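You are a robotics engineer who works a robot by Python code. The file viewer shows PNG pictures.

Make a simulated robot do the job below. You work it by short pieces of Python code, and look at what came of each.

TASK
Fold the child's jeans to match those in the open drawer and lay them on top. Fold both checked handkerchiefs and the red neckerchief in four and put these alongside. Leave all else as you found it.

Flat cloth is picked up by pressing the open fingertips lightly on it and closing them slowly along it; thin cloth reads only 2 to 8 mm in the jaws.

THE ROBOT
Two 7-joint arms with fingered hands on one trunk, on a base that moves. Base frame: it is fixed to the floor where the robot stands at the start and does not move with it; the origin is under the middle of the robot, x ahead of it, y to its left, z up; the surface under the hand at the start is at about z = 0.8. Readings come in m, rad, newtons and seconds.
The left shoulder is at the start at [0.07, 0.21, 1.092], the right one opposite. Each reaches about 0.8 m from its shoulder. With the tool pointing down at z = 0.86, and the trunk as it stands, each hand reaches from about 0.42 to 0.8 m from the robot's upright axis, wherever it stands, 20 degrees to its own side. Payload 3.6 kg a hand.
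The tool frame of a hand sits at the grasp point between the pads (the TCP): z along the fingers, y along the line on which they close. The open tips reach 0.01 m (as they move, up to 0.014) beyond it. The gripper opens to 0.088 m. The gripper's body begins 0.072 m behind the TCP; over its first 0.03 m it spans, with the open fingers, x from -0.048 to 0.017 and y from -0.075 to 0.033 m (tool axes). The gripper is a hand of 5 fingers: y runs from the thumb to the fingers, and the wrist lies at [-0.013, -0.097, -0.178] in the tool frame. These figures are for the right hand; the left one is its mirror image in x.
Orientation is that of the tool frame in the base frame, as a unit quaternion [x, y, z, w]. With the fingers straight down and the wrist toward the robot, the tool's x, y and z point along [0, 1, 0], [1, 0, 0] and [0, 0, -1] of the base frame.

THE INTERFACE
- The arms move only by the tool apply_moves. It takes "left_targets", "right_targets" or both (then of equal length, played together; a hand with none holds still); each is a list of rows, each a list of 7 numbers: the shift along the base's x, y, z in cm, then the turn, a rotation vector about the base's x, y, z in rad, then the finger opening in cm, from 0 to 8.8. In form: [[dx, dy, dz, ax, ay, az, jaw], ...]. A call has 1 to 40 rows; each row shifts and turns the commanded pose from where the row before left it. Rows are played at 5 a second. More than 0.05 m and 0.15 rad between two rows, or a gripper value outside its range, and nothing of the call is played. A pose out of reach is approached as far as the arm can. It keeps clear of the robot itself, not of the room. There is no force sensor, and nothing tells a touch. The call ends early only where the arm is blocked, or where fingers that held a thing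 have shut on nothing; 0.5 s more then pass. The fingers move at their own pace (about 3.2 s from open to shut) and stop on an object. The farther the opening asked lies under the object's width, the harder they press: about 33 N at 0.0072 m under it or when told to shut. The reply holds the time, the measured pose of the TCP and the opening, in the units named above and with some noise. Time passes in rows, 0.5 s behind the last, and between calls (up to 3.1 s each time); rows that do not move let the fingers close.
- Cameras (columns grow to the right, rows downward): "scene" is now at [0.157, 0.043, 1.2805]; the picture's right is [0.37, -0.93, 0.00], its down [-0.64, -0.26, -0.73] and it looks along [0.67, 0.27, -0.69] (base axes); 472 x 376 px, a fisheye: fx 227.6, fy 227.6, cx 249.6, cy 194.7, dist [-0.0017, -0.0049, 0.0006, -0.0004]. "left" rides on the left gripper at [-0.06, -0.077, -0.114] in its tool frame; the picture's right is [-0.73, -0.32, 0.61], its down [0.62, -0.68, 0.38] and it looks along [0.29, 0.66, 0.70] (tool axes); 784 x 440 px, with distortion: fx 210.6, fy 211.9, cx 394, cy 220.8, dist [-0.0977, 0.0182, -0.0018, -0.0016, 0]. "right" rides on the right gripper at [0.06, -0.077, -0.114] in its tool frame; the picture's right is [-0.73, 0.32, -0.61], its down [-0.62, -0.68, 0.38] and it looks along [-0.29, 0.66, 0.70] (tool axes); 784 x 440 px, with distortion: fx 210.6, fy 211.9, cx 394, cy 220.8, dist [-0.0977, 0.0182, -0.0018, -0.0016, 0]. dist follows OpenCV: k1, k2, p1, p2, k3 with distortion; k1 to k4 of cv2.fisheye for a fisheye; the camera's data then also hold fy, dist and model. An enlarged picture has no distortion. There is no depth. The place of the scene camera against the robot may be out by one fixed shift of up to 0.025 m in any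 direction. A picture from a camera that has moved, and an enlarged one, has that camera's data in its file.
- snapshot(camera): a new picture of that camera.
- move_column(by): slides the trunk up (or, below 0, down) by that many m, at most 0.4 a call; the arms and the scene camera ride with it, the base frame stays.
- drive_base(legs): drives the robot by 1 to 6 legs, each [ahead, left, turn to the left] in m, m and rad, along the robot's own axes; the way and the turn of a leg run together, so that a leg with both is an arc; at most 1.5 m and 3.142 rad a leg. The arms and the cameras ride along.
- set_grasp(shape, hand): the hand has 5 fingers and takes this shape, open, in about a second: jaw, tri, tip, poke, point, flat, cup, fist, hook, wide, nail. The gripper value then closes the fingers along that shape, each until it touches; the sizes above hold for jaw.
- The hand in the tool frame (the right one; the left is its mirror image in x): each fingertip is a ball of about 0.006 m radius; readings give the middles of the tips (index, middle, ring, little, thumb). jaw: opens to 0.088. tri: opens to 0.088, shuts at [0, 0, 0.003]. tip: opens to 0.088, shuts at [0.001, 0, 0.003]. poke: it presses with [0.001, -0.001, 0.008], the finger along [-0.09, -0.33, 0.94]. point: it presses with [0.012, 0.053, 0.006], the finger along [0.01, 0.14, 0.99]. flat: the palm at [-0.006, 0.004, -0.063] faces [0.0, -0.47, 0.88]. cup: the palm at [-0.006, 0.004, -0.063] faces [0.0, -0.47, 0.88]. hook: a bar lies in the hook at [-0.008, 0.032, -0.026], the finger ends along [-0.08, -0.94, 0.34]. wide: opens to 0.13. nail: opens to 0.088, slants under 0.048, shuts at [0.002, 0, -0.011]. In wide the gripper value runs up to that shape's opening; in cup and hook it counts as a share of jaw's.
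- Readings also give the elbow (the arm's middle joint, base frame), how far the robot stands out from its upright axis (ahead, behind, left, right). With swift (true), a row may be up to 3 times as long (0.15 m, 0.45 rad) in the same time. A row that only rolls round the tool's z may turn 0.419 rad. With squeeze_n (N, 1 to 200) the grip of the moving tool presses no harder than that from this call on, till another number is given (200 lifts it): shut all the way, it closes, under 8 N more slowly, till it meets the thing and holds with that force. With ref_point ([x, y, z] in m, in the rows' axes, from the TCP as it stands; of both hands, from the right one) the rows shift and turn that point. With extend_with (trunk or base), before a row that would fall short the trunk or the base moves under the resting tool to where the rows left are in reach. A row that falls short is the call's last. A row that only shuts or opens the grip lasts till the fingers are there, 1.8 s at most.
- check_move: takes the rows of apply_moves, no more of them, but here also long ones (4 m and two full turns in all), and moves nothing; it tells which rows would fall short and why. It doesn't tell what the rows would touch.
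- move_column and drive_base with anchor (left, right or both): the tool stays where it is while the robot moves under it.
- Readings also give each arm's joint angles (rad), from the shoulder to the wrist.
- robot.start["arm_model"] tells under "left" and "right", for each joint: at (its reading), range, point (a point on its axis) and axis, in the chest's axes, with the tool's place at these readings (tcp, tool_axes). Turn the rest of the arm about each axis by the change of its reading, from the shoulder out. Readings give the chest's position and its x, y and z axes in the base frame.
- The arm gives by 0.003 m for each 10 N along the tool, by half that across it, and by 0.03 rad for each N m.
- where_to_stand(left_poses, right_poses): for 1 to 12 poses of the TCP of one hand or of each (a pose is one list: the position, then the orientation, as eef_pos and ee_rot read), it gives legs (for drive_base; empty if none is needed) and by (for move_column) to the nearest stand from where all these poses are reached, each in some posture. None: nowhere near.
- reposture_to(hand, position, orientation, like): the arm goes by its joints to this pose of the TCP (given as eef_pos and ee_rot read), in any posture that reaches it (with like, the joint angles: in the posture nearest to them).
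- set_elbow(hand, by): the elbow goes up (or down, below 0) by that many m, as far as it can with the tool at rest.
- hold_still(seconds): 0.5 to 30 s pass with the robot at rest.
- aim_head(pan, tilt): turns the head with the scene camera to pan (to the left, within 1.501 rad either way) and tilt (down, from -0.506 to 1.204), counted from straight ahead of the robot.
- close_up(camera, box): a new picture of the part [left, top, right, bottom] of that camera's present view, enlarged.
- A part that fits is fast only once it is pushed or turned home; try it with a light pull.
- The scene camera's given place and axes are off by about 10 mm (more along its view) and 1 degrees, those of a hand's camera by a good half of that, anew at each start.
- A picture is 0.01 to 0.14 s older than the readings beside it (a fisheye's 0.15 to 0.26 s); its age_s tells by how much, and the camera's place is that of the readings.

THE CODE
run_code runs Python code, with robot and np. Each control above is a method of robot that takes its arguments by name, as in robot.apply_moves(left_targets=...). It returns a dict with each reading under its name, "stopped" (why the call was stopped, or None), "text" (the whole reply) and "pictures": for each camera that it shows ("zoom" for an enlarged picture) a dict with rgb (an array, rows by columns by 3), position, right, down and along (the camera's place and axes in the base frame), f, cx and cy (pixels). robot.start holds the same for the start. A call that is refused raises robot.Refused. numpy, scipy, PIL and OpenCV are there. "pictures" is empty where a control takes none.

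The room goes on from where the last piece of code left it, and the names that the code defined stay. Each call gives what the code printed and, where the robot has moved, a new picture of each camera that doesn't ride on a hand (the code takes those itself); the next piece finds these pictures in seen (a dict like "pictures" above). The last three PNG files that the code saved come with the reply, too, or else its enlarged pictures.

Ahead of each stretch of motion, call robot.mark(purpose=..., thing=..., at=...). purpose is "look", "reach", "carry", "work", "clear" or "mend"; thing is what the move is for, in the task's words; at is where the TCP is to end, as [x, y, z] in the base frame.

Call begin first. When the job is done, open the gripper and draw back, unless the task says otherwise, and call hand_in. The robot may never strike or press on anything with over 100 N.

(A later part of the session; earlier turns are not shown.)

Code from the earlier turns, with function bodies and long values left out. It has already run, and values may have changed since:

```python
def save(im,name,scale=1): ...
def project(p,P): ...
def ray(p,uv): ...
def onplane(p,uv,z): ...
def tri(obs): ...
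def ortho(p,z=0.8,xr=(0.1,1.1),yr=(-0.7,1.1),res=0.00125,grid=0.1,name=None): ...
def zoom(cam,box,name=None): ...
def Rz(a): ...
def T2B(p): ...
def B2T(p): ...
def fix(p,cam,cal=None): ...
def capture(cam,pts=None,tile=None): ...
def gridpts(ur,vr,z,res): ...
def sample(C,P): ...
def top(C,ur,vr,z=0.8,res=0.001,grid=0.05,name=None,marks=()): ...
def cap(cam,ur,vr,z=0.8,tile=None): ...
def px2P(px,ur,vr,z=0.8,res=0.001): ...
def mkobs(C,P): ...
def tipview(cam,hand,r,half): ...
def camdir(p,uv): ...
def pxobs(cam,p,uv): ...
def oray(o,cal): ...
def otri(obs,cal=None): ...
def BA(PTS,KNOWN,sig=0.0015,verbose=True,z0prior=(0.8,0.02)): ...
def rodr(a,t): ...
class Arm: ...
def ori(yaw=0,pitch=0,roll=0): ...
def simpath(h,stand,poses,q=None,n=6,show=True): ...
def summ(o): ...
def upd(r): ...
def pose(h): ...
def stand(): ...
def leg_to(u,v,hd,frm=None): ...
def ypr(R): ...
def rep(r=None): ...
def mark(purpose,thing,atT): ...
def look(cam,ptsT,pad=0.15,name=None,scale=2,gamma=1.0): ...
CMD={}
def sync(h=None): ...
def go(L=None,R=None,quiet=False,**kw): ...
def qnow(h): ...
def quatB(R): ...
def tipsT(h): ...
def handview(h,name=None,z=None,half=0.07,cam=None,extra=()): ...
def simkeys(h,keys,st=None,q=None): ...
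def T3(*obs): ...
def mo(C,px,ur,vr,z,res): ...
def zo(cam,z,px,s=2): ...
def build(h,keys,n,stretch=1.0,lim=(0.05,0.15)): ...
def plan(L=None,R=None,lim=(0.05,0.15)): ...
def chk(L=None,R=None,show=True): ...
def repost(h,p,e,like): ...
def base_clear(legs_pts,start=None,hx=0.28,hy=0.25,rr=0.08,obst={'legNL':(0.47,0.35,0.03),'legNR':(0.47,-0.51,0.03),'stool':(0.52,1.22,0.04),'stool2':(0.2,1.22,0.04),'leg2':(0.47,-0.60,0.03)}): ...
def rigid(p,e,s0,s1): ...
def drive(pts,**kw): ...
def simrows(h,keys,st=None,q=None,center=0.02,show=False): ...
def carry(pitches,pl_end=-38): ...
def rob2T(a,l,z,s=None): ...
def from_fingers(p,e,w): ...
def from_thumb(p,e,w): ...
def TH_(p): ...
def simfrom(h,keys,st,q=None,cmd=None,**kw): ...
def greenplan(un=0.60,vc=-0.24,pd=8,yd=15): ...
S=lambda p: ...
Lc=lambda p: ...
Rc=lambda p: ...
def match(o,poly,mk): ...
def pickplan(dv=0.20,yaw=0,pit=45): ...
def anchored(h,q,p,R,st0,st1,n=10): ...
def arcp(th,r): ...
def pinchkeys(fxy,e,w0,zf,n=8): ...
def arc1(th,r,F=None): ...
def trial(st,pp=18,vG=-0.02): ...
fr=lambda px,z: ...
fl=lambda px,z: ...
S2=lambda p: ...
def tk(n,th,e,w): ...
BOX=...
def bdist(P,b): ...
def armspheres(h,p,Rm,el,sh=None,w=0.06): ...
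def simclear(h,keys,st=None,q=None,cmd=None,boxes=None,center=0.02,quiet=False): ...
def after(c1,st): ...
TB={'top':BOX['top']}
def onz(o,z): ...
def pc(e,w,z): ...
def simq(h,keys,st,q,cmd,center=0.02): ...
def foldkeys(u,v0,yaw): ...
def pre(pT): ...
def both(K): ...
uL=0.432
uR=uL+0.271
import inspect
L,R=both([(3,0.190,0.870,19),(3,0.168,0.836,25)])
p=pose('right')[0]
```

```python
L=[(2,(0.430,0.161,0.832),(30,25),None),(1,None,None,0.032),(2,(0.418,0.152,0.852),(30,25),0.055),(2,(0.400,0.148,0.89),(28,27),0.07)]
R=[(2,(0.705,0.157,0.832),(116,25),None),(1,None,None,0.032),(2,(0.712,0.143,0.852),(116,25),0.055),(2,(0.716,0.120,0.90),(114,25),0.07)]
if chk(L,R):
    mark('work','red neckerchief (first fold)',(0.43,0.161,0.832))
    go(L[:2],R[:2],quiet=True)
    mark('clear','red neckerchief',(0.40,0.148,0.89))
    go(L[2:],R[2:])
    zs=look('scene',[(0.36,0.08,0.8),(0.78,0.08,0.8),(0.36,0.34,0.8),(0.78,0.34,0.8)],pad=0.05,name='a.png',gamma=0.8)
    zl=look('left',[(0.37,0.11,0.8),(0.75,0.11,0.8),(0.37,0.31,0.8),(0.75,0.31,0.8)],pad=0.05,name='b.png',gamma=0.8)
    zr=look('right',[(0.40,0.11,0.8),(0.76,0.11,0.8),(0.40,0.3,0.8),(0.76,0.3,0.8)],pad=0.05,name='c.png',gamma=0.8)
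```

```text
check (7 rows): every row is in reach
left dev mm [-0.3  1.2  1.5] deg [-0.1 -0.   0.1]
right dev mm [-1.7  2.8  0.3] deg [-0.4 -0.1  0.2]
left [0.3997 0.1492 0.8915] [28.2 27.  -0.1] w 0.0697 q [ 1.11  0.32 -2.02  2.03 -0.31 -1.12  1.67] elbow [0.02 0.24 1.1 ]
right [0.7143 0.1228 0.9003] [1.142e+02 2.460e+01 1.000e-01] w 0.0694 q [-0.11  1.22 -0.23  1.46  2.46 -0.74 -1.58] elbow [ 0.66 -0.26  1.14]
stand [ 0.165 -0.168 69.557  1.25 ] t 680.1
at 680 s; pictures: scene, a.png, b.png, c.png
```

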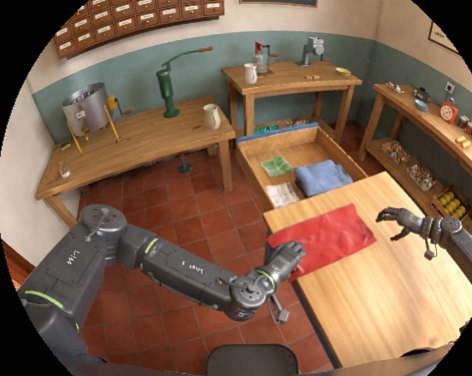

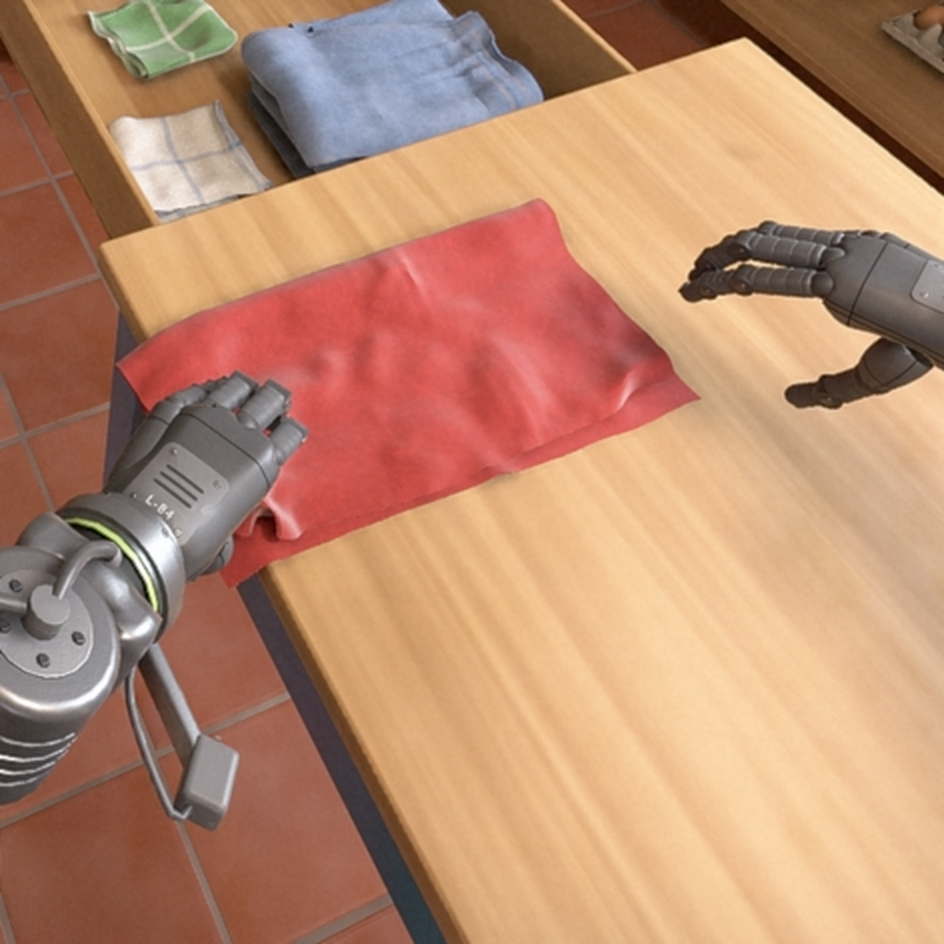

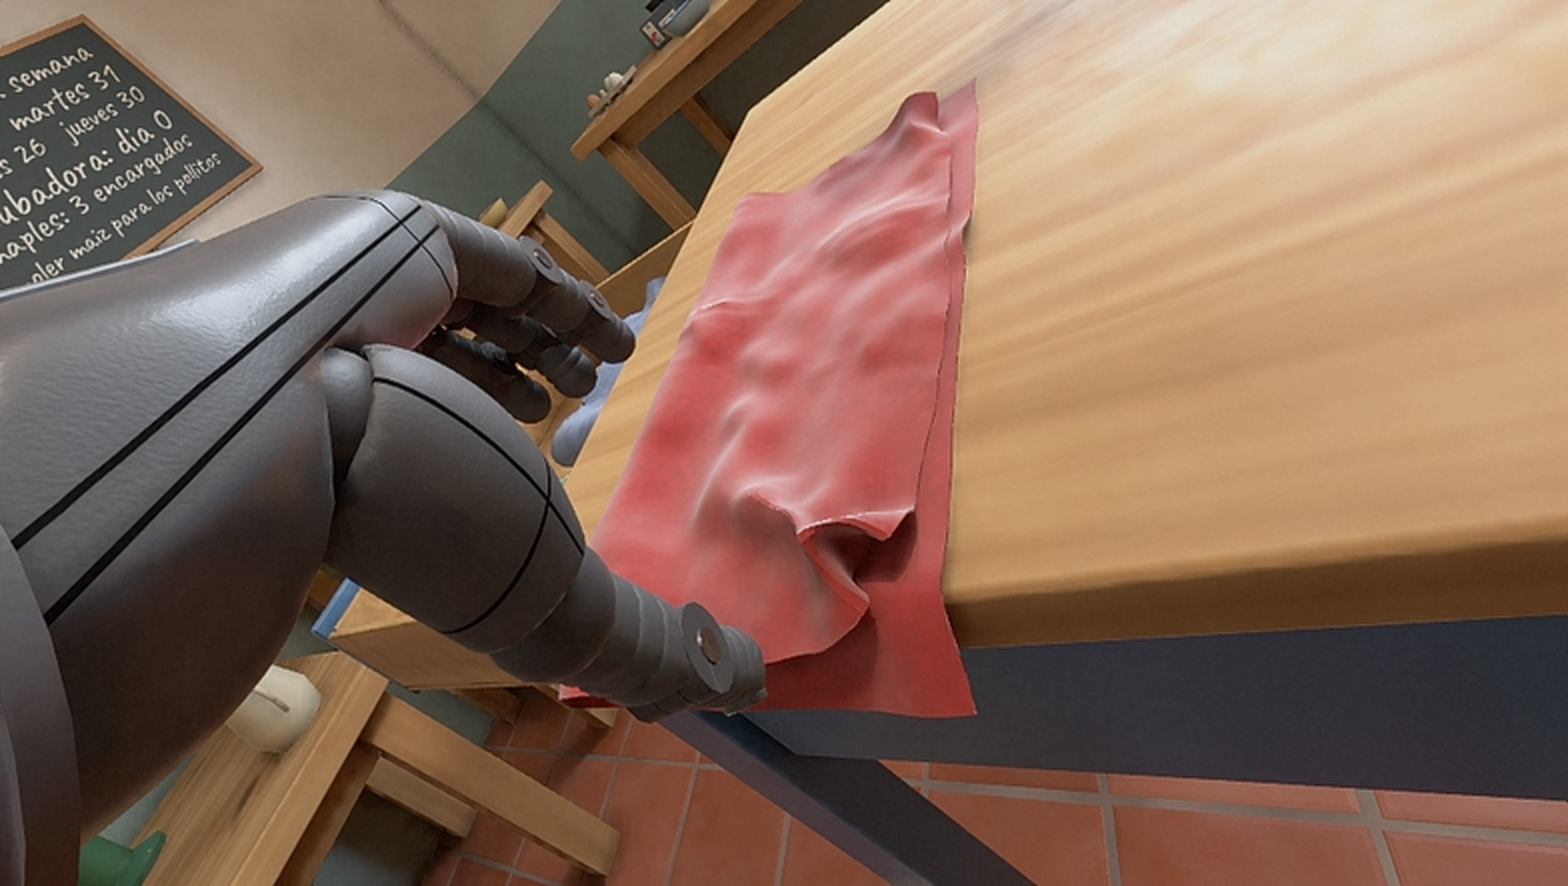

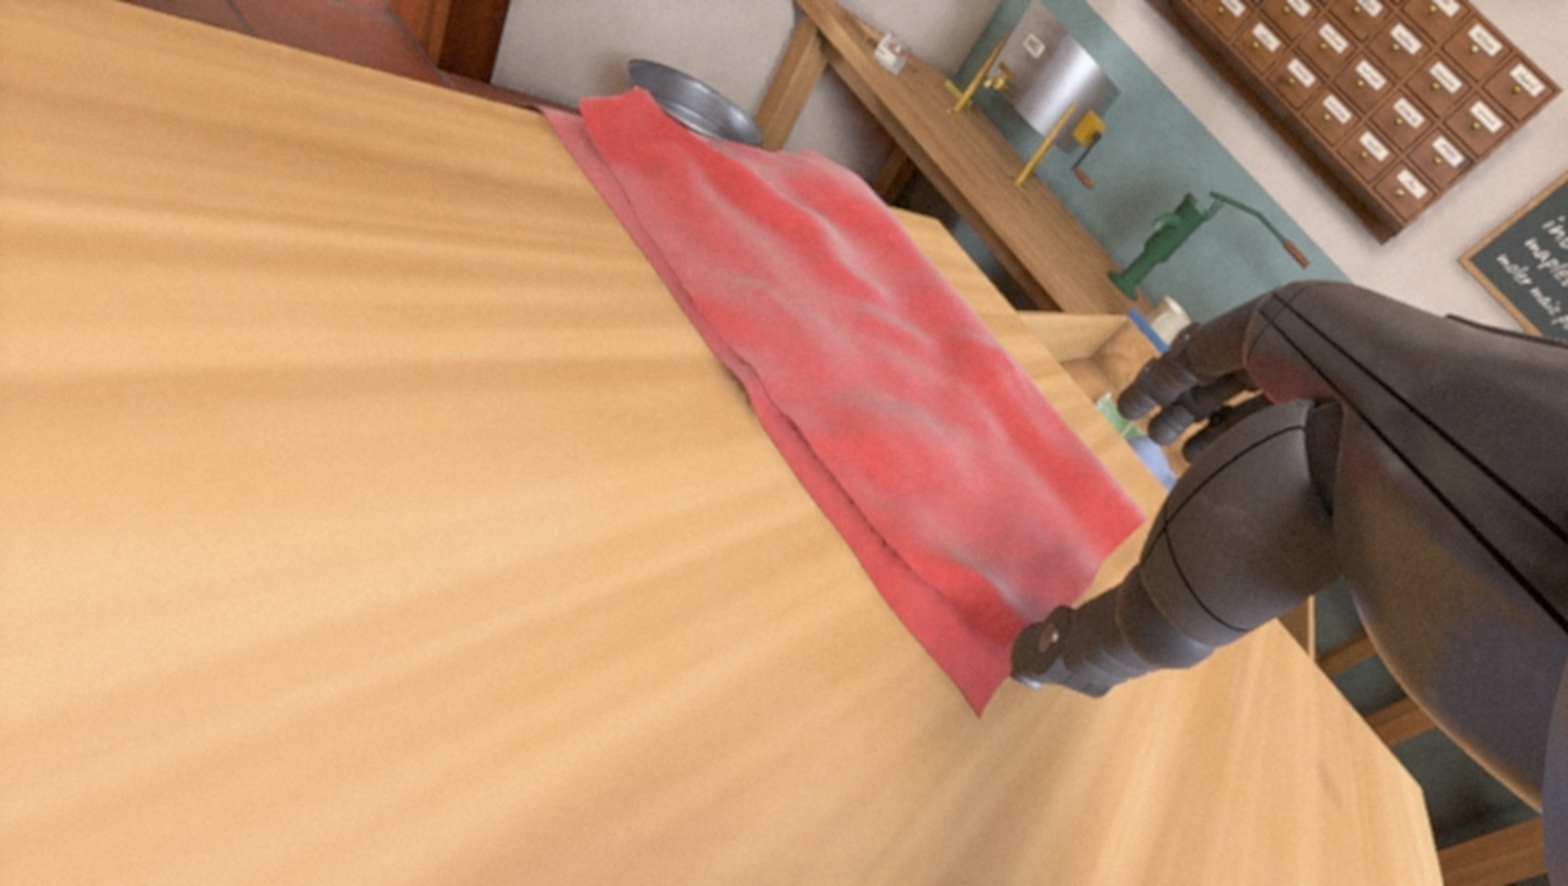

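```python
zl=look('left',[(0.38,0.12,0.8),(0.47,0.12,0.8),(0.38,0.2,0.8),(0.47,0.2,0.83)],pad=0.05,name='a.png',gamma=0.65)
zs=look('scene',[(0.66,0.10,0.8),(0.76,0.10,0.8),(0.66,0.2,0.8),(0.76,0.2,0.82)],pad=0.05,name='b.png',gamma=0.75)
zl2=look('left',[(0.64,0.11,0.8),(0.76,0.11,0.8),(0.64,0.2,0.8),(0.76,0.2,0.83)],pad=0.05,name='c.png',gamma=0.75)
```

```text
at 680 s; pictures: a.png, b.png, c.png
```

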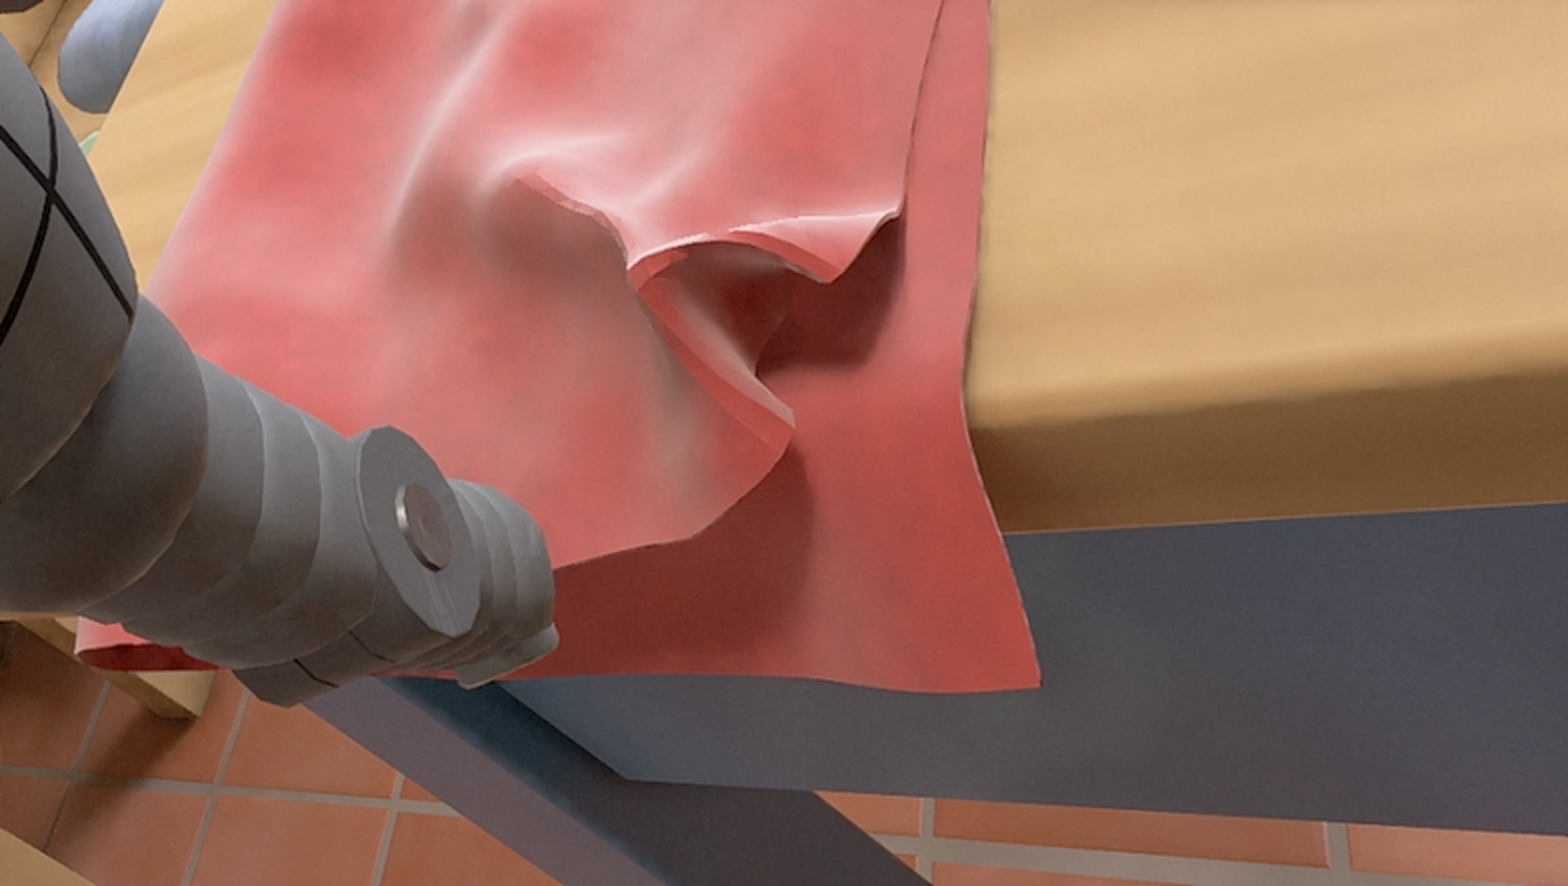

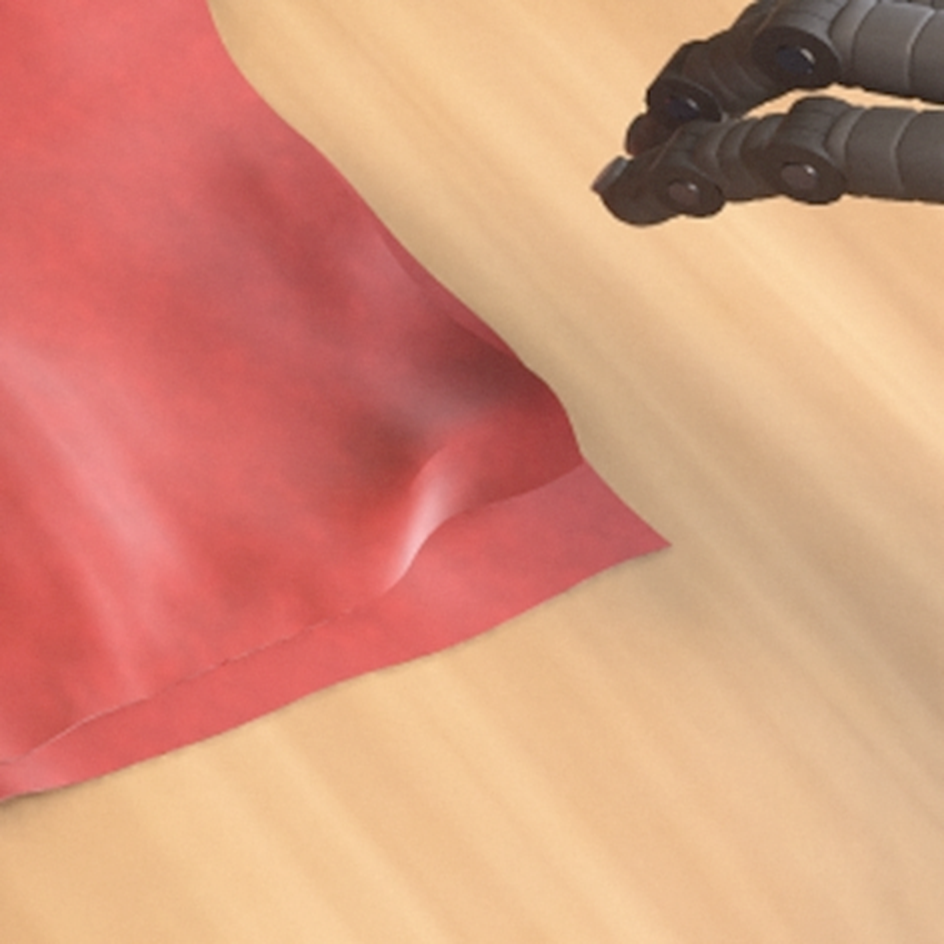

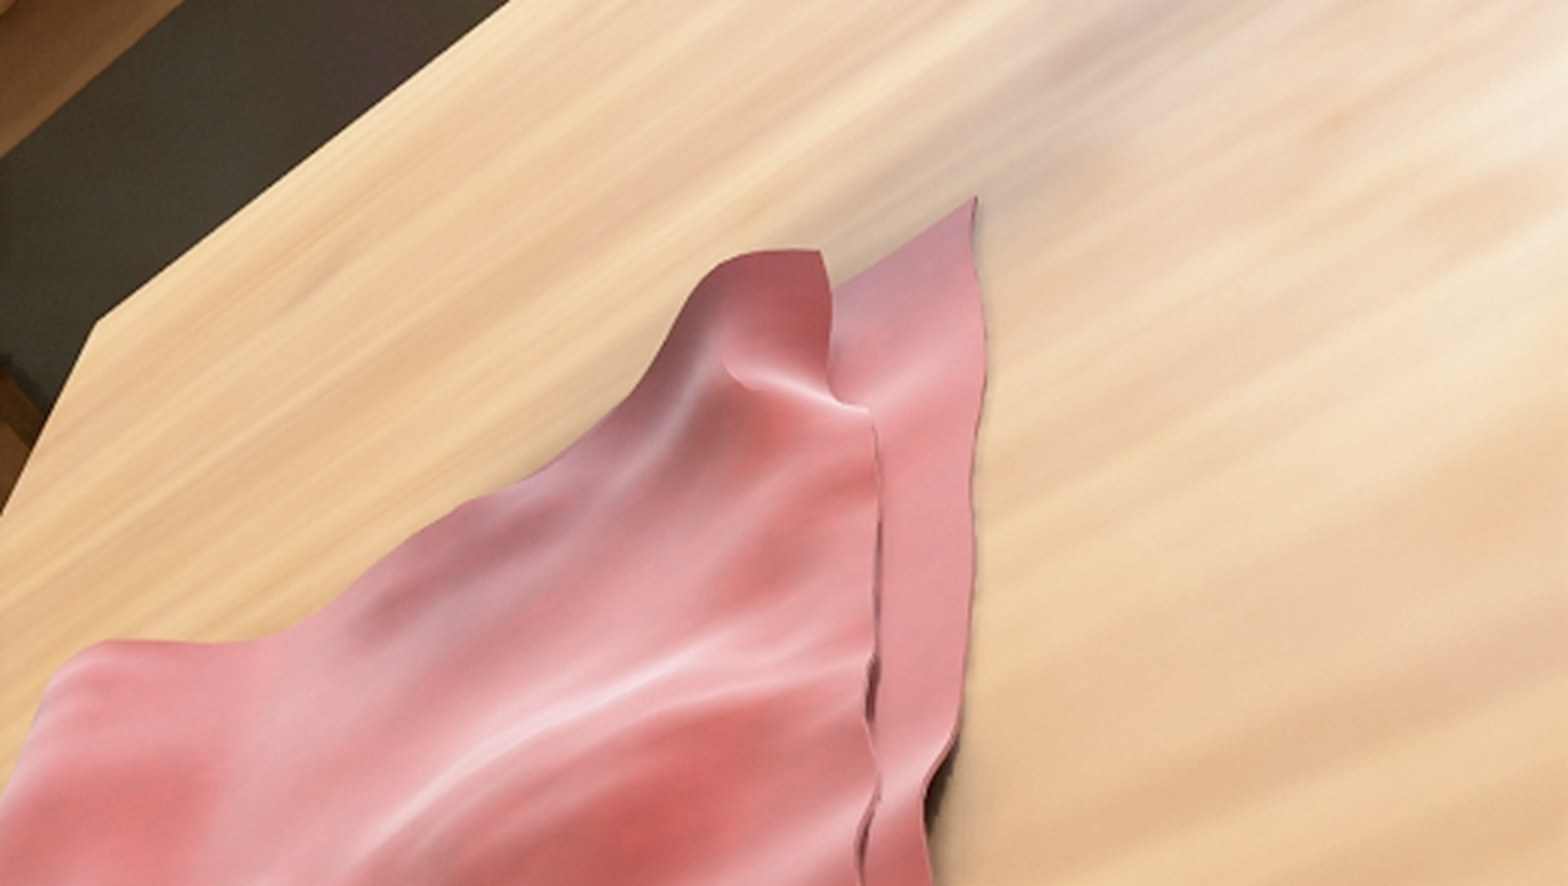

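```python
L2=lambda p:zo('left',zl2,p)
print('A',T3(S((586,460)),L2((820,250))))
print('D',T3(S((671,545)),L2((977,196))))
print('hem',onz(S((30,752)),0.808),onz(S((385,590)),0.808),onz(S((0,800)),0.803))
zs=look('scene',[(0.37,0.10,0.8),(0.50,0.10,0.8),(0.37,0.30,0.8),(0.50,0.30,0.82)],pad=0.03,name='a.png',gamma=0.7)
zr=look('right',[(0.38,0.11,0.8),(0.50,0.11,0.8),(0.38,0.3,0.8),(0.50,0.3,0.83)],pad=0.05,name='b.png',gamma=0.8)
zr2=look('right',[(0.64,0.11,0.8),(0.76,0.11,0.8),(0.64,0.3,0.8),(0.76,0.3,0.8)],pad=0.05,name='c.png',gamma=0.8)
```

```text
A (array([0.724, 0.141, 0.813]), array([2.6, 2.6]))
D (array([0.734, 0.123, 0.803]), array([2.7, 2.7]))
hem [0.587 0.128 0.808] [0.671 0.131 0.808] [0.578 0.124 0.803]
at 680 s; pictures: a.png, b.png, c.png
```

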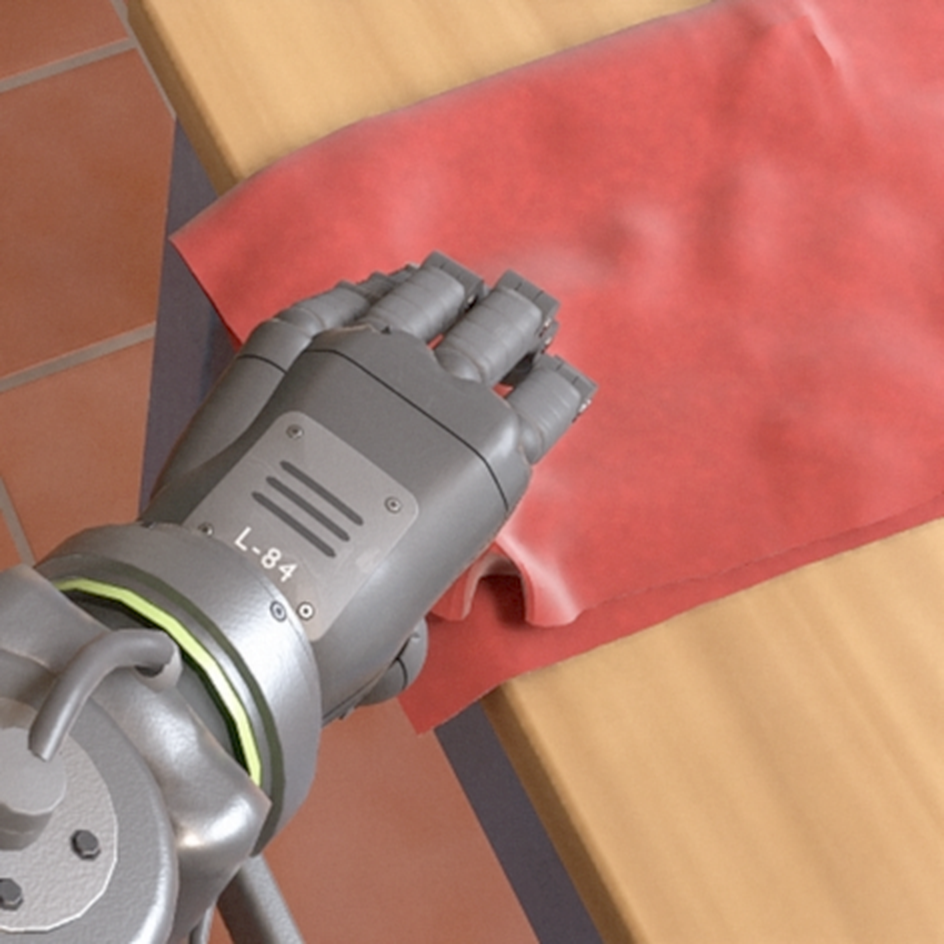

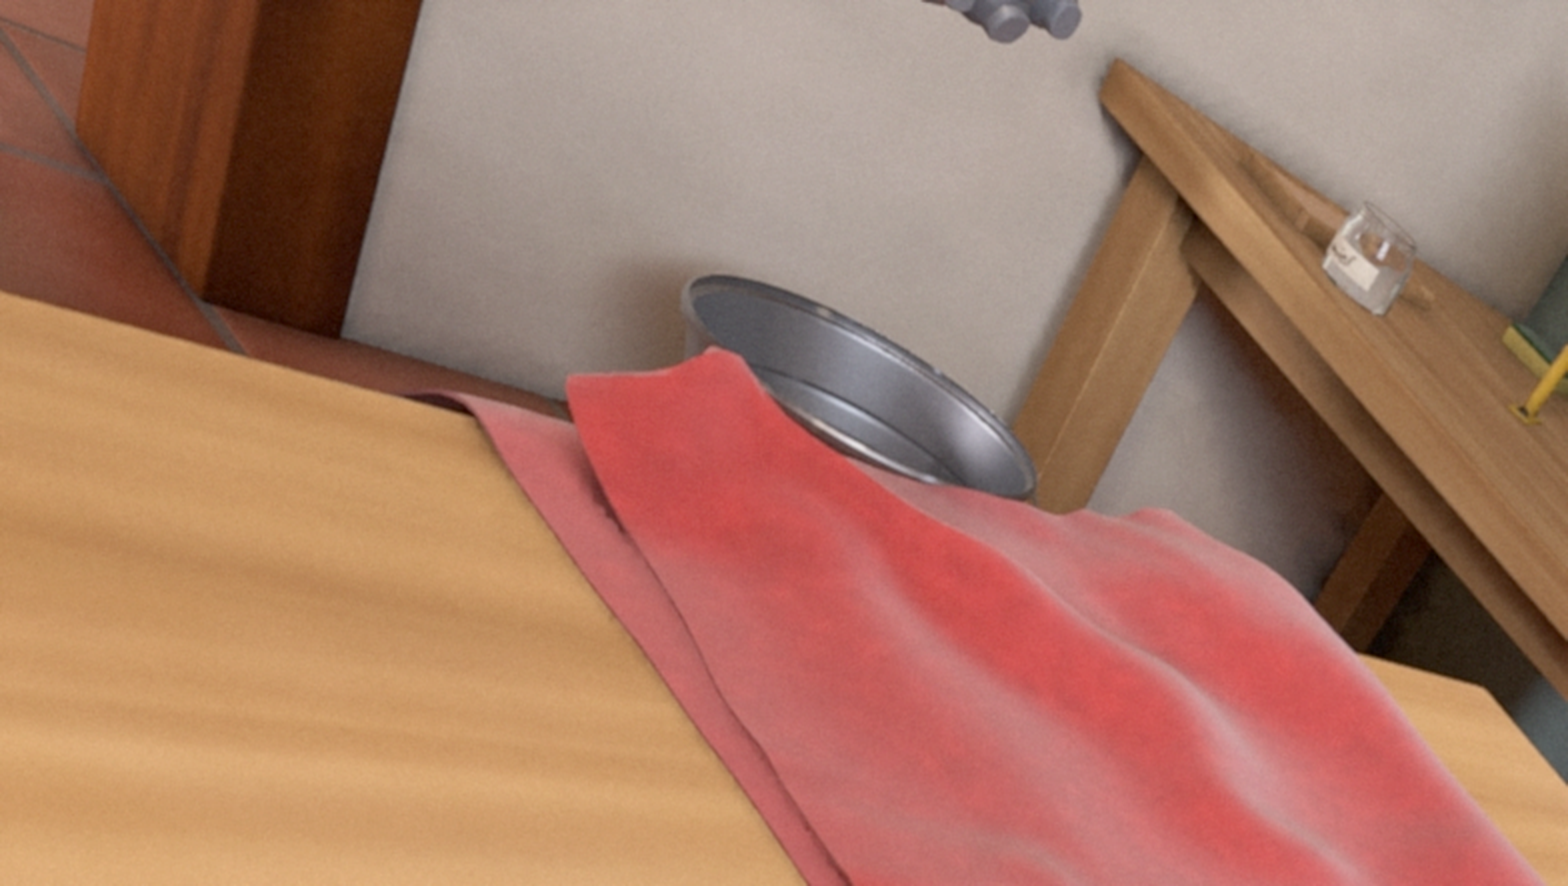

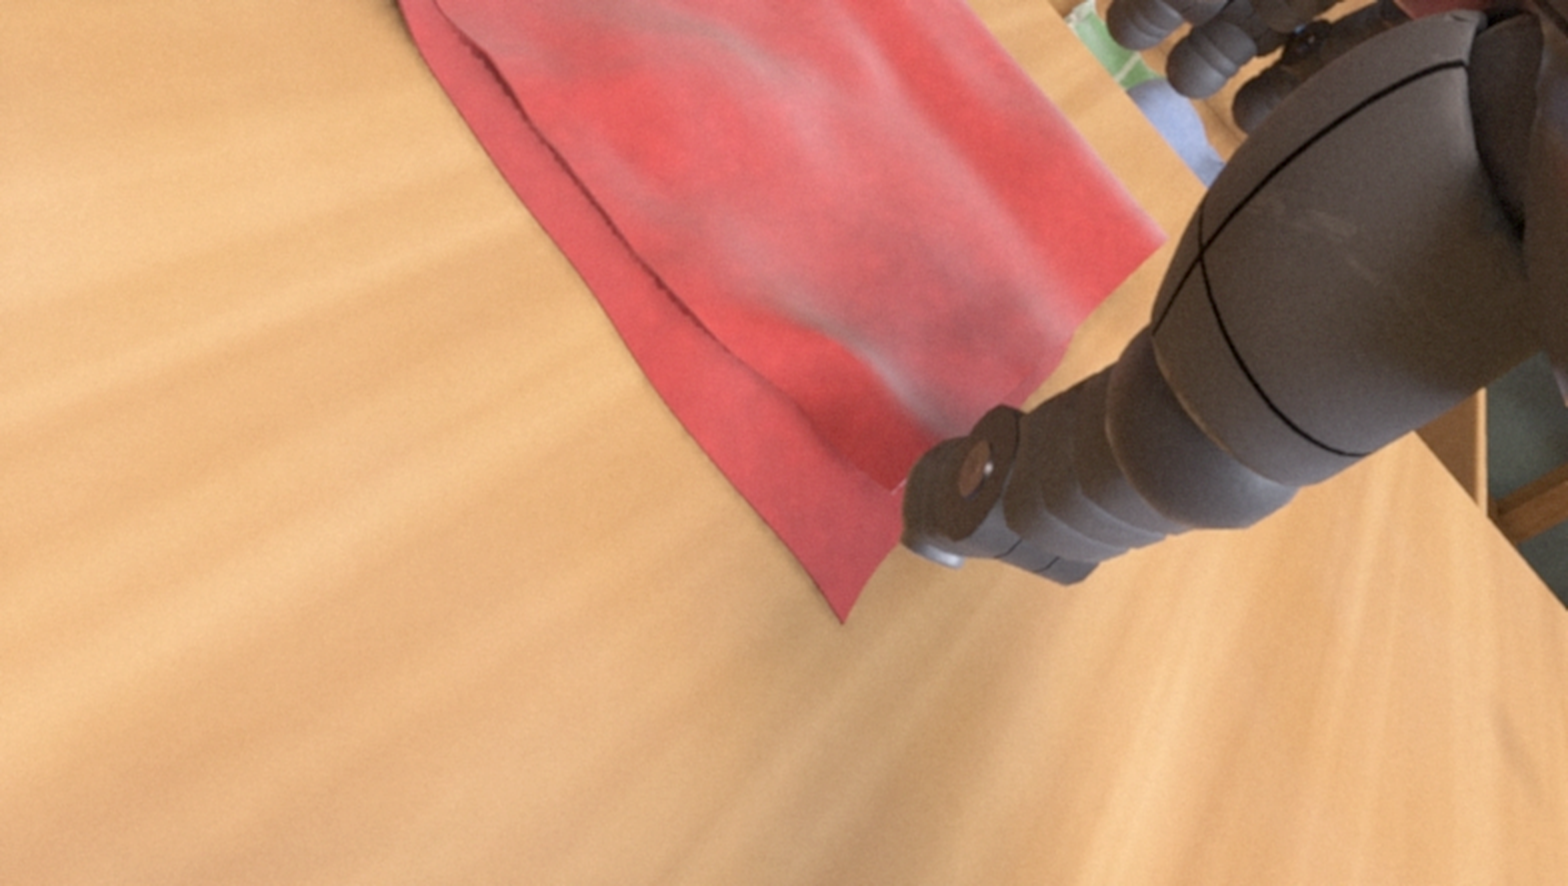

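```python
print(BOX); print(TB)
print('spine end',T3(S((168,240)),Lc((78,655))),'B',T3(S((418,736)),Lc((1041,686))))
print('ridge',T3(S((560,625)),Lc((900,212))),T3(S((447,620)),Lc((792,428))))
```

```text
{'near': ((0.478, 0.39, 0.62), (0.494, 0.885, 0.752)), 'far': ((0.972, 0.39, 0.62), (0.99, 0.885, 0.752)), 'front': ((0.46, 0.863, 0.61), (1.01, 0.9, 0.772)), 'table': ((0.424, -0.547, 0.66), (1.047, 0.39, 0.8)), 'jeans': ((0.68, 0.445, 0.64), (0.92, 0.63, 0.72)), 'top': ((0.424, -1.5, 0.66), (1.047, 0.39, 0.8))}
{'top': ((0.424, -1.5, 0.66), (1.047, 0.39, 0.8))}
spine end (array([0.387, 0.277, 0.811]), array([3.2, 3.2])) B (array([0.387, 0.12 , 0.811]), array([0.8, 0.8]))
ridge (array([0.43 , 0.128, 0.827]), array([0.8, 0.8])) (array([0.404, 0.139, 0.826]), array([2.1, 2.1]))
at 680 s; pictures: none, as the robot has not moved
```

```python
vg=0.208
def gripkeys(vg=0.208):
    return [tk(4,(0.385,vg,0.752),(0,60),0.086),tk(2,(0.409,vg,0.762),(0,60),0.086),tk(5,(0.411,vg,0.790),(0,54),0.03),(4,(0.413,vg,0.803),(0,50),0.0)]
lift=[(4,(0.43,vg,0.86),(0,45),0.0),(6,(0.50,vg,1.0),(0,35),0.0),(6,(0.55,vg,1.14),(0,30),0.0)]
q0=qnow('left')
for st in [(-0.07,-0.02,0,1.125),(-0.07,-0.02,0,1.18),(-0.05,-0.05,8,1.125),(0.0,-0.12,15,1.125),(0.07,-0.2,25,1.125),(-0.1,0.0,0,1.125),(-0.1,0.0,0,1.08)]:
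    pre=[(12,(0.33,vg,0.83),(0,55),0.086)]
    cmd=after(CMD['left'],st); cmd[0]=cmd[0].copy()
    q,c=simclear('left',pre,st=st,cmd=cmd,boxes={'x':((5,5,5),(6,6,6))},quiet=True)
    q,c=simclear('left',gripkeys(),st=st,q=q,cmd=c,boxes=TB)
    q,c=simclear('left',lift,st=st,q=q,cmd=c,boxes=TB)
    print(base_clear([st[:3]]))
```

```text
left [-0.07 -0.02  0.    1.12] err 0.000 margin 0.04 j6 q6 -1.38..-1.11 q [ 0.43  1.07 -1.3   2.06 -0.99 -1.11  1.97] el [0.08 0.44 0.97] {'top': (0.028, 'little', 14)}
left [-0.07 -0.02  0.    1.12] err 0.000 margin 0.16 j6 q6 -1.26..-1.05 q [ 1.46  0.92 -1.04  1.88  0.73 -1.26  0.89] el [0.2  0.42 1.12] {'top': (0.034, 'little', 0)}
([[-0.11580951376998513, 0.2725720453703272, -1.214]], {'legNL': 0.284, 'legNR': 0.135, 'stool': 1.019, 'stool2': 0.952, 'leg2': 0.181})
left [-0.07 -0.02  0.    1.18] err 0.000 margin 0.05 j6 q6 -1.37..-1.07 q [ 0.33  0.96 -1.27  1.87 -1.13 -1.07  2.08] el [0.07 0.42 1.  ] {'top': (0.028, 'little', 14)}
left [-0.07 -0.02  0.    1.18] err 0.000 margin 0.22 j6 q6 -1.19..-1.00 q [ 1.3   0.95 -1.02  1.94  0.61 -1.19  0.95] el [0.19 0.42 1.14] {'top': (0.034, 'little', 0)}
([[-0.11580951376998513, 0.2725720453703272, -1.214]], {'legNL': 0.284, 'legNR': 0.135, 'stool': 1.019, 'stool2': 0.952, 'leg2': 0.181})
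left [-0.05 -0.05  8.    1.12] err 0.000 margin 0.13 j6 q6 -1.29..-1.04 q [ 0.63  1.03 -1.51  2.02 -1.   -1.04  2.03] el [0.06 0.43 0.98] {'top': (0.028, 'little', 14)}
left [-0.05 -0.05  8.    1.12] err 0.000 margin 0.29 j4 q6 -1.11..-0.97 q [ 1.63  0.86 -1.27  1.83  0.82 -1.11  0.93] el [0.18 0.41 1.15] {'top': (0.034, 'little', 0)}
([[-0.09856572897017059, 0.2384999121135019, -1.0743736598404536]], {'legNL': 0.286, 'legNR': 0.134, 'stool': 1.024, 'stool2': 0.956, 'leg2': 0.18})
left [ 0.   -0.12 15.    1.12] err 0.000 margin 0.24 j6 q6 -1.17..-0.94 q [ 0.76  1.14 -1.67  2.02 -1.13 -0.94  2.23] el [0.04 0.38 1.01] {'top': (0.028, 'little', 14)}
left [ 0.   -0.12 15.    1.12] err 0.000 margin 0.28 j4 q6 -0.92..-0.76 q [ 1.82  0.95 -1.5   1.86  0.97 -0.9   0.89] el [0.14 0.38 1.18] {'top': (0.034, 'little', 0)}
([[-0.09343557084399581, 0.15278008114037886, -0.9522006122008505]], {'legNL': 0.286, 'legNR': 0.132, 'stool': 1.064, 'stool2': 1.004, 'leg2': 0.178})
left [ 0.07 -0.2  25.    1.12] err 0.000 margin 0.32 j7 q6 -1.05..-0.78 q [ 0.87  1.22 -1.77  1.93 -1.41 -0.78  2.54] el [0.01 0.31 1.04] {'top': (0.028, 'little', 14)}
left [ 0.07 -0.2  25.    1.12] err 0.000 margin 0.35 j4 q6 -0.74..-0.46 q [ 2.15  0.96 -1.94  1.84  1.23 -0.57  0.76] el [0.1  0.3  1.23] {'top': (0.034, 'little', 0)}
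([[-0.09032629507473407, 0.04989984510160933, -0.7776676870014175]], {'legNL': 0.285, 'legNR': 0.129, 'stool': 1.095, 'stool2': 1.027, 'leg2': 0.176})
left [-0.1   0.    0.    1.12] err 0.000 margin 0.05 j6 q6 -1.36..-1.09 q [ 0.52  0.98 -1.33  1.99 -0.92 -1.09  1.93] el [0.07 0.45 0.96] {'top': (0.028, 'little', 14)}
left [-0.1   0.    0.    1.12] err 0.000 margin 0.19 j6 q6 -1.22..-1.06 q [ 1.51  0.82 -1.1   1.75  0.71 -1.22  0.89] el [0.2  0.42 1.13] {'top': (0.034, 'little', 0)}
([[-0.12989122333576927, 0.30826318508084993, -1.214]], {'legNL': 0.287, 'legNR': 0.136, 'stool': 1.011, 'stool2': 0.935, 'leg2': 0.182})
left [-0.1   0.    0.    1.08] err 0.000 margin 0.05 j6 q6 -1.37..-1.13 q [ 0.61  1.04 -1.35  2.12 -0.8  -1.13  1.84] el [0.08 0.46 0.94] {'top': (0.028, 'little', 14)}
left [-0.1   0.    0.    1.08] err 0.000 margin 0.16 j6 q6 -1.26..-1.11 q [ 1.63  0.79 -1.13  1.68  0.79 -1.26  0.84] el [0.2  0.41 1.11] {'top': (0.034, 'little', 0)}
([[-0.12989122333576927, 0.30826318508084993, -1.214]], {'legNL': 0.287, 'legNR': 0.136, 'stool': 1.011, 'stool2': 0.935, 'leg2': 0.182})
at 680 s; pictures: none, as the robot has not moved
```

```python
vd=0.748
def ribbon(vd=0.748):
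    return [(6,(0.775,vd,1.00),(0,20),None),(4,(0.80,vd,0.95),(0,18),None),(4,(0.87,vd,0.88),(0,15),None),(4,(0.935,vd,0.815),(0,18),None),(3,(0.925,vd,0.785),(0,22),None),(3,(0.87,vd,0.75),(0,28),None),(3,(0.82,vd,0.71),(0,32),None),(3,(0.79,vd,0.68),(0,33),None),(3,(0.76,vd,0.69),(0,33),0.05),(4,(0.72,vd,0.80),(0,28),0.05)]
st0=(-0.03,-0.08,12,1.125)
cmd=after(CMD['left'],st0)
q,c=simclear('left',[(12,(0.33,vg,0.83),(0,55),0.086)],st=st0,cmd=cmd,boxes={'x':((5,5,5),(6,6,6))})
q,c=simclear('left',gripkeys(),st=st0,q=q,cmd=c,boxes=TB)
q1,c1=simclear('left',lift,st=st0,q=q,cmd=c,boxes=TB)
for st in [(0.126,0.572,0,1.125),(0.17,0.55,0,1.125),(0.17,0.50,5,1.125),(0.20,0.60,0,1.125),(0.17,0.46,12,1.125),(0.17,0.55,0,1.06)]:
    d=Rz(np.radians(st[2]-st0[2])); cc=[np.array([st[0],st[1],st[3]])+d@(c1[0]-np.array([st0[0],st0[1],st0[3]])),d@c1[1],0.0]
    print('arrive',cc[0].round(3),base_clear([st[:3]],start=st0)[1])
    simclear('left',ribbon(),st=st,q=q1,cmd=cc)
```

```text
left [-0.03 -0.08 12.    1.12] err 0.000 margin 0.18 j6 q6 -1.23..-1.12 q [ 0.76  1.22 -1.86  2.23 -1.26 -1.23  2.17] el [0.02 0.43 1.03] {}
left [-0.03 -0.08 12.    1.12] err 0.000 margin 0.19 j6 q6 -1.22..-0.99 q [ 0.71  1.06 -1.6   2.02 -1.04 -0.99  2.1 ] el [0.05 0.41 0.99] {'top': (0.028, 'little', 14)}
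left [-0.03 -0.08 12.    1.12] err 0.000 margin 0.30 j4 q6 -1.01..-0.88 q [ 1.73  0.88 -1.4   1.83  0.89 -1.01  0.93] el [0.16 0.4  1.17] {'top': (0.034, 'little', 0)}
arrive [0.753 0.733 1.14 ] {'legNL': 0.043, 'legNR': 0.305, 'stool': 0.396, 'stool2': 0.358, 'leg2': 0.378}
left [0.13 0.57 0.   1.12] err 0.181 margin 0.00 j3 q6 -1.09..-0.06 q [ 1.06 -0.02 -2.57  0.03 -0.44 -0.06  3.  ] el [0.45 0.76 0.96] {'near': (np.float64(0.03), 'fore', 32), 'far': (0.07, 'little', 20), 'front': (0.054, 'wrist', 29), 'jeans': (0.033, 'cam', 28)}
arrive [0.797 0.711 1.14 ] {'legNL': -0.006, 'legNR': 0.305, 'stool': 0.402, 'stool2': 0.38, 'leg2': 0.377}
left [0.17 0.55 0.   1.12] err 0.000 margin 0.29 j6 q6 -1.12..-0.45 q [ 0.74  0.93 -1.29  1.97 -0.19 -1.    1.51] el [0.38 0.99 0.98] {'near': (np.float64(0.031), 'fore', 32), 'far': (0.07, 'little', 20), 'front': (np.float64(0.023), 'fore', 30), 'jeans': (0.033, 'cam', 28)}
arrive [0.781 0.715 1.14 ] {'legNL': -0.024, 'legNR': 0.303, 'stool': 0.438, 'stool2': 0.425, 'leg2': 0.376}
left [0.17 0.5  5.   1.12] err 0.000 margin 0.39 j6 q6 -1.02..-0.27 q [ 0.62  0.9  -1.08  1.89 -0.12 -0.82  1.31] el [0.33 0.95 0.96] {'near': (np.float64(0.02), 'fore', 32), 'far': (0.07, 'little', 20), 'front': (np.float64(0.029), 'fore', 31), 'jeans': (0.033, 'cam', 28)}
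arrive [0.827 0.761 1.14 ] {'legNL': -0.014, 'legNR': 0.305, 'stool': 0.346, 'stool2': 0.33, 'leg2': 0.378}
left [0.2  0.6  0.   1.12] err 0.000 margin 0.15 j6 q6 -1.26..-0.63 q [ 0.86  0.85 -1.5   2.06 -0.23 -1.2   1.61] el [0.44 1.02 0.98] {'near': (np.float64(0.04), 'fore', 32), 'far': (0.07, 'little', 20), 'front': (np.float64(0.019), 'fore', 30), 'jeans': (0.033, 'cam', 28)}
arrive [0.75  0.748 1.14 ] {'legNL': -0.039, 'legNR': 0.302, 'stool': 0.464, 'stool2': 0.447, 'leg2': 0.375}
left [ 0.17  0.46 12.    1.12] err 0.035 margin 0.00 j3 q6 -0.99..0.84 q [ 1.72  0.58 -2.57  1.76  2.86  0.84 -0.71] el [0.42 0.88 1.14] {'near': (np.float64(0.043), 'fore', 32), 'far': (0.07, 'little', 20), 'front': (np.float64(0.052), 'fore', 31), 'jeans': (0.033, 'cam', 28)}
arrive [0.797 0.711 1.075] {'legNL': -0.006, 'legNR': 0.305, 'stool': 0.402, 'stool2': 0.38, 'leg2': 0.377}
left [0.17 0.55 0.   1.06] err 0.000 margin 0.23 j6 q6 -1.18..-0.57 q [ 0.98  1.01 -1.4   2.1  -0.01 -1.09  1.48] el [0.4  1.   0.96] {'near': (np.float64(0.029), 'fore', 32), 'far': (0.07, 'little', 20), 'front': (np.float64(0.01), 'fore', 30), 'jeans': (0.033, 'cam', 28)}
at 680 s; pictures: none, as the robot has not moved
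```

```python
def ribbon(vd=0.745,u0=0.755):
    return [(6,(u0+0.0,vd,1.00),(0,25),None),(4,(u0+0.035,vd,0.95),(0,25),None),(4,(u0+0.10,vd,0.885),(0,25),None),(4,(u0+0.15,vd,0.815),(0,25),None),(3,(u0+0.145,vd,0.78),(0,27),None),(3,(u0+0.105,vd,0.745),(0,30),None),(3,(u0+0.06,vd,0.71),(0,32),None),(3,(u0+0.03,vd,0.68),(0,33),None),(3,(u0,vd,0.69),(0,33),0.05),(4,(u0-0.03,vd,0.80),(0,28),0.05)]
for st in [(0.126,0.572,0,1.125),(0.14,0.59,0,1.125),(0.16,0.61,0,1.125),(0.14,0.58,-5,1.125),(0.17,0.63,3,1.125),(0.16,0.61,0,1.16)]:
    d=Rz(np.radians(st[2]-st0[2])); cc=[np.array([st[0],st[1],st[3]])+d@(c1[0]-np.array([st0[0],st0[1],st0[3]])),d@c1[1],0.0]
    print('arrive',cc[0].round(3),base_clear([(0.06,0.40,3),st[:3]],start=st0)[1])
    simclear('left',ribbon(),st=st,q=q1,cmd=cc)
```

```text
arrive [0.753 0.733 1.14 ] {'legNL': 0.043, 'legNR': 0.303, 'stool': 0.396, 'stool2': 0.358, 'leg2': 0.375}
left [0.13 0.57 0.   1.12] err 0.000 margin 0.30 j6 q6 -1.11..-0.36 q [ 0.86  0.79 -1.34  1.78 -0.13 -0.96  1.48] el [0.38 0.98 0.98] {'near': (np.float64(0.027), 'fore', 32), 'front': (np.float64(0.028), 'fore', 31), 'jeans': (0.032, 'cam', 28)}
arrive [0.767 0.751 1.14 ] {'legNL': 0.037, 'legNR': 0.303, 'stool': 0.374, 'stool2': 0.34, 'leg2': 0.375}
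left [0.14 0.59 0.   1.12] err 0.000 margin 0.24 j6 q6 -1.17..-0.47 q [ 0.9   0.78 -1.42  1.83 -0.15 -1.04  1.54] el [0.4  0.99 0.98] {'near': (np.float64(0.031), 'fore', 32), 'front': (np.float64(0.025), 'fore', 30), 'jeans': (0.032, 'cam', 28)}
arrive [0.787 0.771 1.14 ] {'legNL': 0.028, 'legNR': 0.303, 'stool': 0.348, 'stool2': 0.32, 'leg2': 0.375}
left [0.16 0.61 0.   1.12] err 0.000 margin 0.17 j6 q6 -1.25..-0.59 q [ 0.93  0.76 -1.5   1.89 -0.16 -1.13  1.59] el [0.42 1.01 0.98] {'near': (np.float64(0.035), 'fore', 32), 'front': (np.float64(0.022), 'fore', 30), 'jeans': (0.032, 'cam', 28)}
arrive [0.779 0.686 1.14 ] {'legNL': 0.042, 'legNR': 0.303, 'stool': 0.396, 'stool2': 0.353, 'leg2': 0.375}
left [ 0.14  0.58 -5.    1.12] err 0.000 margin 0.24 j6 q6 -1.17..-0.53 q [ 0.86  0.92 -1.4   1.9  -0.16 -1.04  1.6 ] el [0.41 0.99 0.99] {'near': (np.float64(0.034), 'fore', 32), 'front': (np.float64(0.026), 'fore', 30), 'jeans': (0.032, 'cam', 28)}
arrive [0.788 0.824 1.14 ] {'legNL': 0.025, 'legNR': 0.303, 'stool': 0.32, 'stool2': 0.298, 'leg2': 0.375}
left [0.17 0.63 3.   1.12] err 0.000 margin 0.13 j6 q6 -1.28..-0.61 q [ 0.97  0.65 -1.55  1.87 -0.16 -1.18  1.59] el [0.43 1.02 0.98] {'near': (np.float64(0.035), 'fore', 32), 'front': (np.float64(0.021), 'fore', 30), 'jeans': (0.032, 'cam', 28)}
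arrive [0.787 0.771 1.175] {'legNL': 0.028, 'legNR': 0.303, 'stool': 0.348, 'stool2': 0.32, 'leg2': 0.375}
left [0.16 0.61 0.   1.16] err 0.000 margin 0.19 j6 q6 -1.22..-0.51 q [ 0.84  0.72 -1.47  1.8  -0.25 -1.08  1.62] el [0.42 1.   1.  ] {'near': (np.float64(0.037), 'fore', 32), 'front': (np.float64(0.032), 'fore', 31), 'jeans': (0.032, 'cam', 28)}
at 680 s; pictures: none, as the robot has not moved
```

```python
st0=(-0.03,-0.08,12,1.25); dz=0.105
Lk=[(5,(0.335,0.03,0.925),(-16,38),0.08),(7,(0.335,vg,0.82+dz),(0,55),0.086)]
pr=np.array([st0[0],st0[1],0])+Rz(np.radians(12))@np.array([0.40,-0.30,1.06])
Rk=[(12,tuple(pr),(32,30),0.06)]
q,c=simclear('left',Lk,st=st0,boxes=TB); simclear('right',Rk,st=st0,boxes=TB)
print(after(CMD['left'],st0)[0],after(CMD['right'],st0)[0],pr)
```

```text
left [-0.03 -0.08 12.    1.25] err 0.000 margin 0.17 j6 q6 -1.25..-1.13 q [ 0.71  1.15 -1.85  2.12 -1.29 -1.25  2.22] el [0.03 0.42 1.13] {}
right [-0.03 -0.08 12.    1.25] err 0.000 margin 0.04 j4 q6 -0.71..-0.21 q [-0.83  1.    0.68  2.48  0.95 -0.57  0.23] el [ 0.04 -0.55  1.13] {}
[ 0.36274498 -0.10822256  0.8901    ] [ 0.50863614 -0.38992411  0.9001    ] [ 0.42363255 -0.2902796   1.06      ]
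at 680 s; pictures: none, as the robot has not moved
```

```python
mark('reach','red neckerchief',(0.335,vg,0.82))
drive([st0[:3]])
s=stand(); pr=np.array([s[0],s[1],0])+Rz(np.radians(s[2]))@np.array([0.45,-0.33,1.05])
Rk=[(12,tuple(pr),(32,32),0.06)]
if chk(Lk,Rk):
    go(Lk,Rk)
    upd(robot.move_column(by=1.145-stand()[3])); sync(); rep()
    zl=look('left',[(0.36,0.11,0.8),(0.46,0.11,0.8),(0.36,0.30,0.8),(0.46,0.30,0.8),(0.37,0.2,0.76)],pad=0.05,name='b.png',gamma=0.7)
    zs=look('scene',[(0.34,0.10,0.8),(0.76,0.10,0.8),(0.34,0.32,0.8),(0.76,0.32,0.8)],pad=0.03,name='a.png',gamma=0.8)
```

```text
{'legNL': 0.286, 'legNR': 0.133, 'stool': 1.04, 'stool2': 0.974, 'leg2': 0.18}
left [ 0.3644 -0.1083  0.8914] [-29.8  27.    0. ] w 0.0697 q [ 1.11  0.32 -2.02  2.03 -0.31 -1.12  1.67] elbow [0.24 0.26 1.1 ]
right [ 0.5086 -0.3889  0.9005] [55.9 24.9 -0.1] w 0.0697 q [-0.12  1.22 -0.22  1.46  2.47 -0.74 -1.58] elbow [ 0.16 -0.55  1.14]
stand [-0.027 -0.081 11.803  1.25 ] t 683.0
check (12 rows): every row is in reach
left dev mm [0.8 1.3 1.1] deg [-0.1  0.2 -0.2]
right dev mm [ 0.7  2.9 -0.1] deg [-0.   0.1 -0.1]
left [0.3358 0.2093 0.9261] [-0.  54.8 -0.2] w 0.0824 q [ 0.69  1.18 -1.83  2.13 -1.31 -1.24  2.22] elbow [0.03 0.42 1.13]
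right [ 0.4814 -0.3093  1.0499] [31.8 31.9  0. ] w 0.0603 q [-0.83  1.2   0.61  2.27  0.95 -0.36  0.29] elbow [ 0.09 -0.57  1.17]
stand [-0.027 -0.081 11.918  1.25 ] t 686.5
left [0.3362 0.2089 0.8223] [-0.  54.8 -0.2] w 0.0824 q [ 0.68  1.18 -1.83  2.14 -1.3  -1.24  2.22] elbow [0.03 0.42 1.03]
right [ 0.4821 -0.3095  0.9459] [31.9 32.   0. ] w 0.0603 q [-0.83  1.2   0.62  2.27  0.96 -0.36  0.29] elbow [ 0.09 -0.57  1.06]
stand [-0.027 -0.081 11.918  1.145] t 688.1
at 688 s; pictures: scene, b.png, a.png
```

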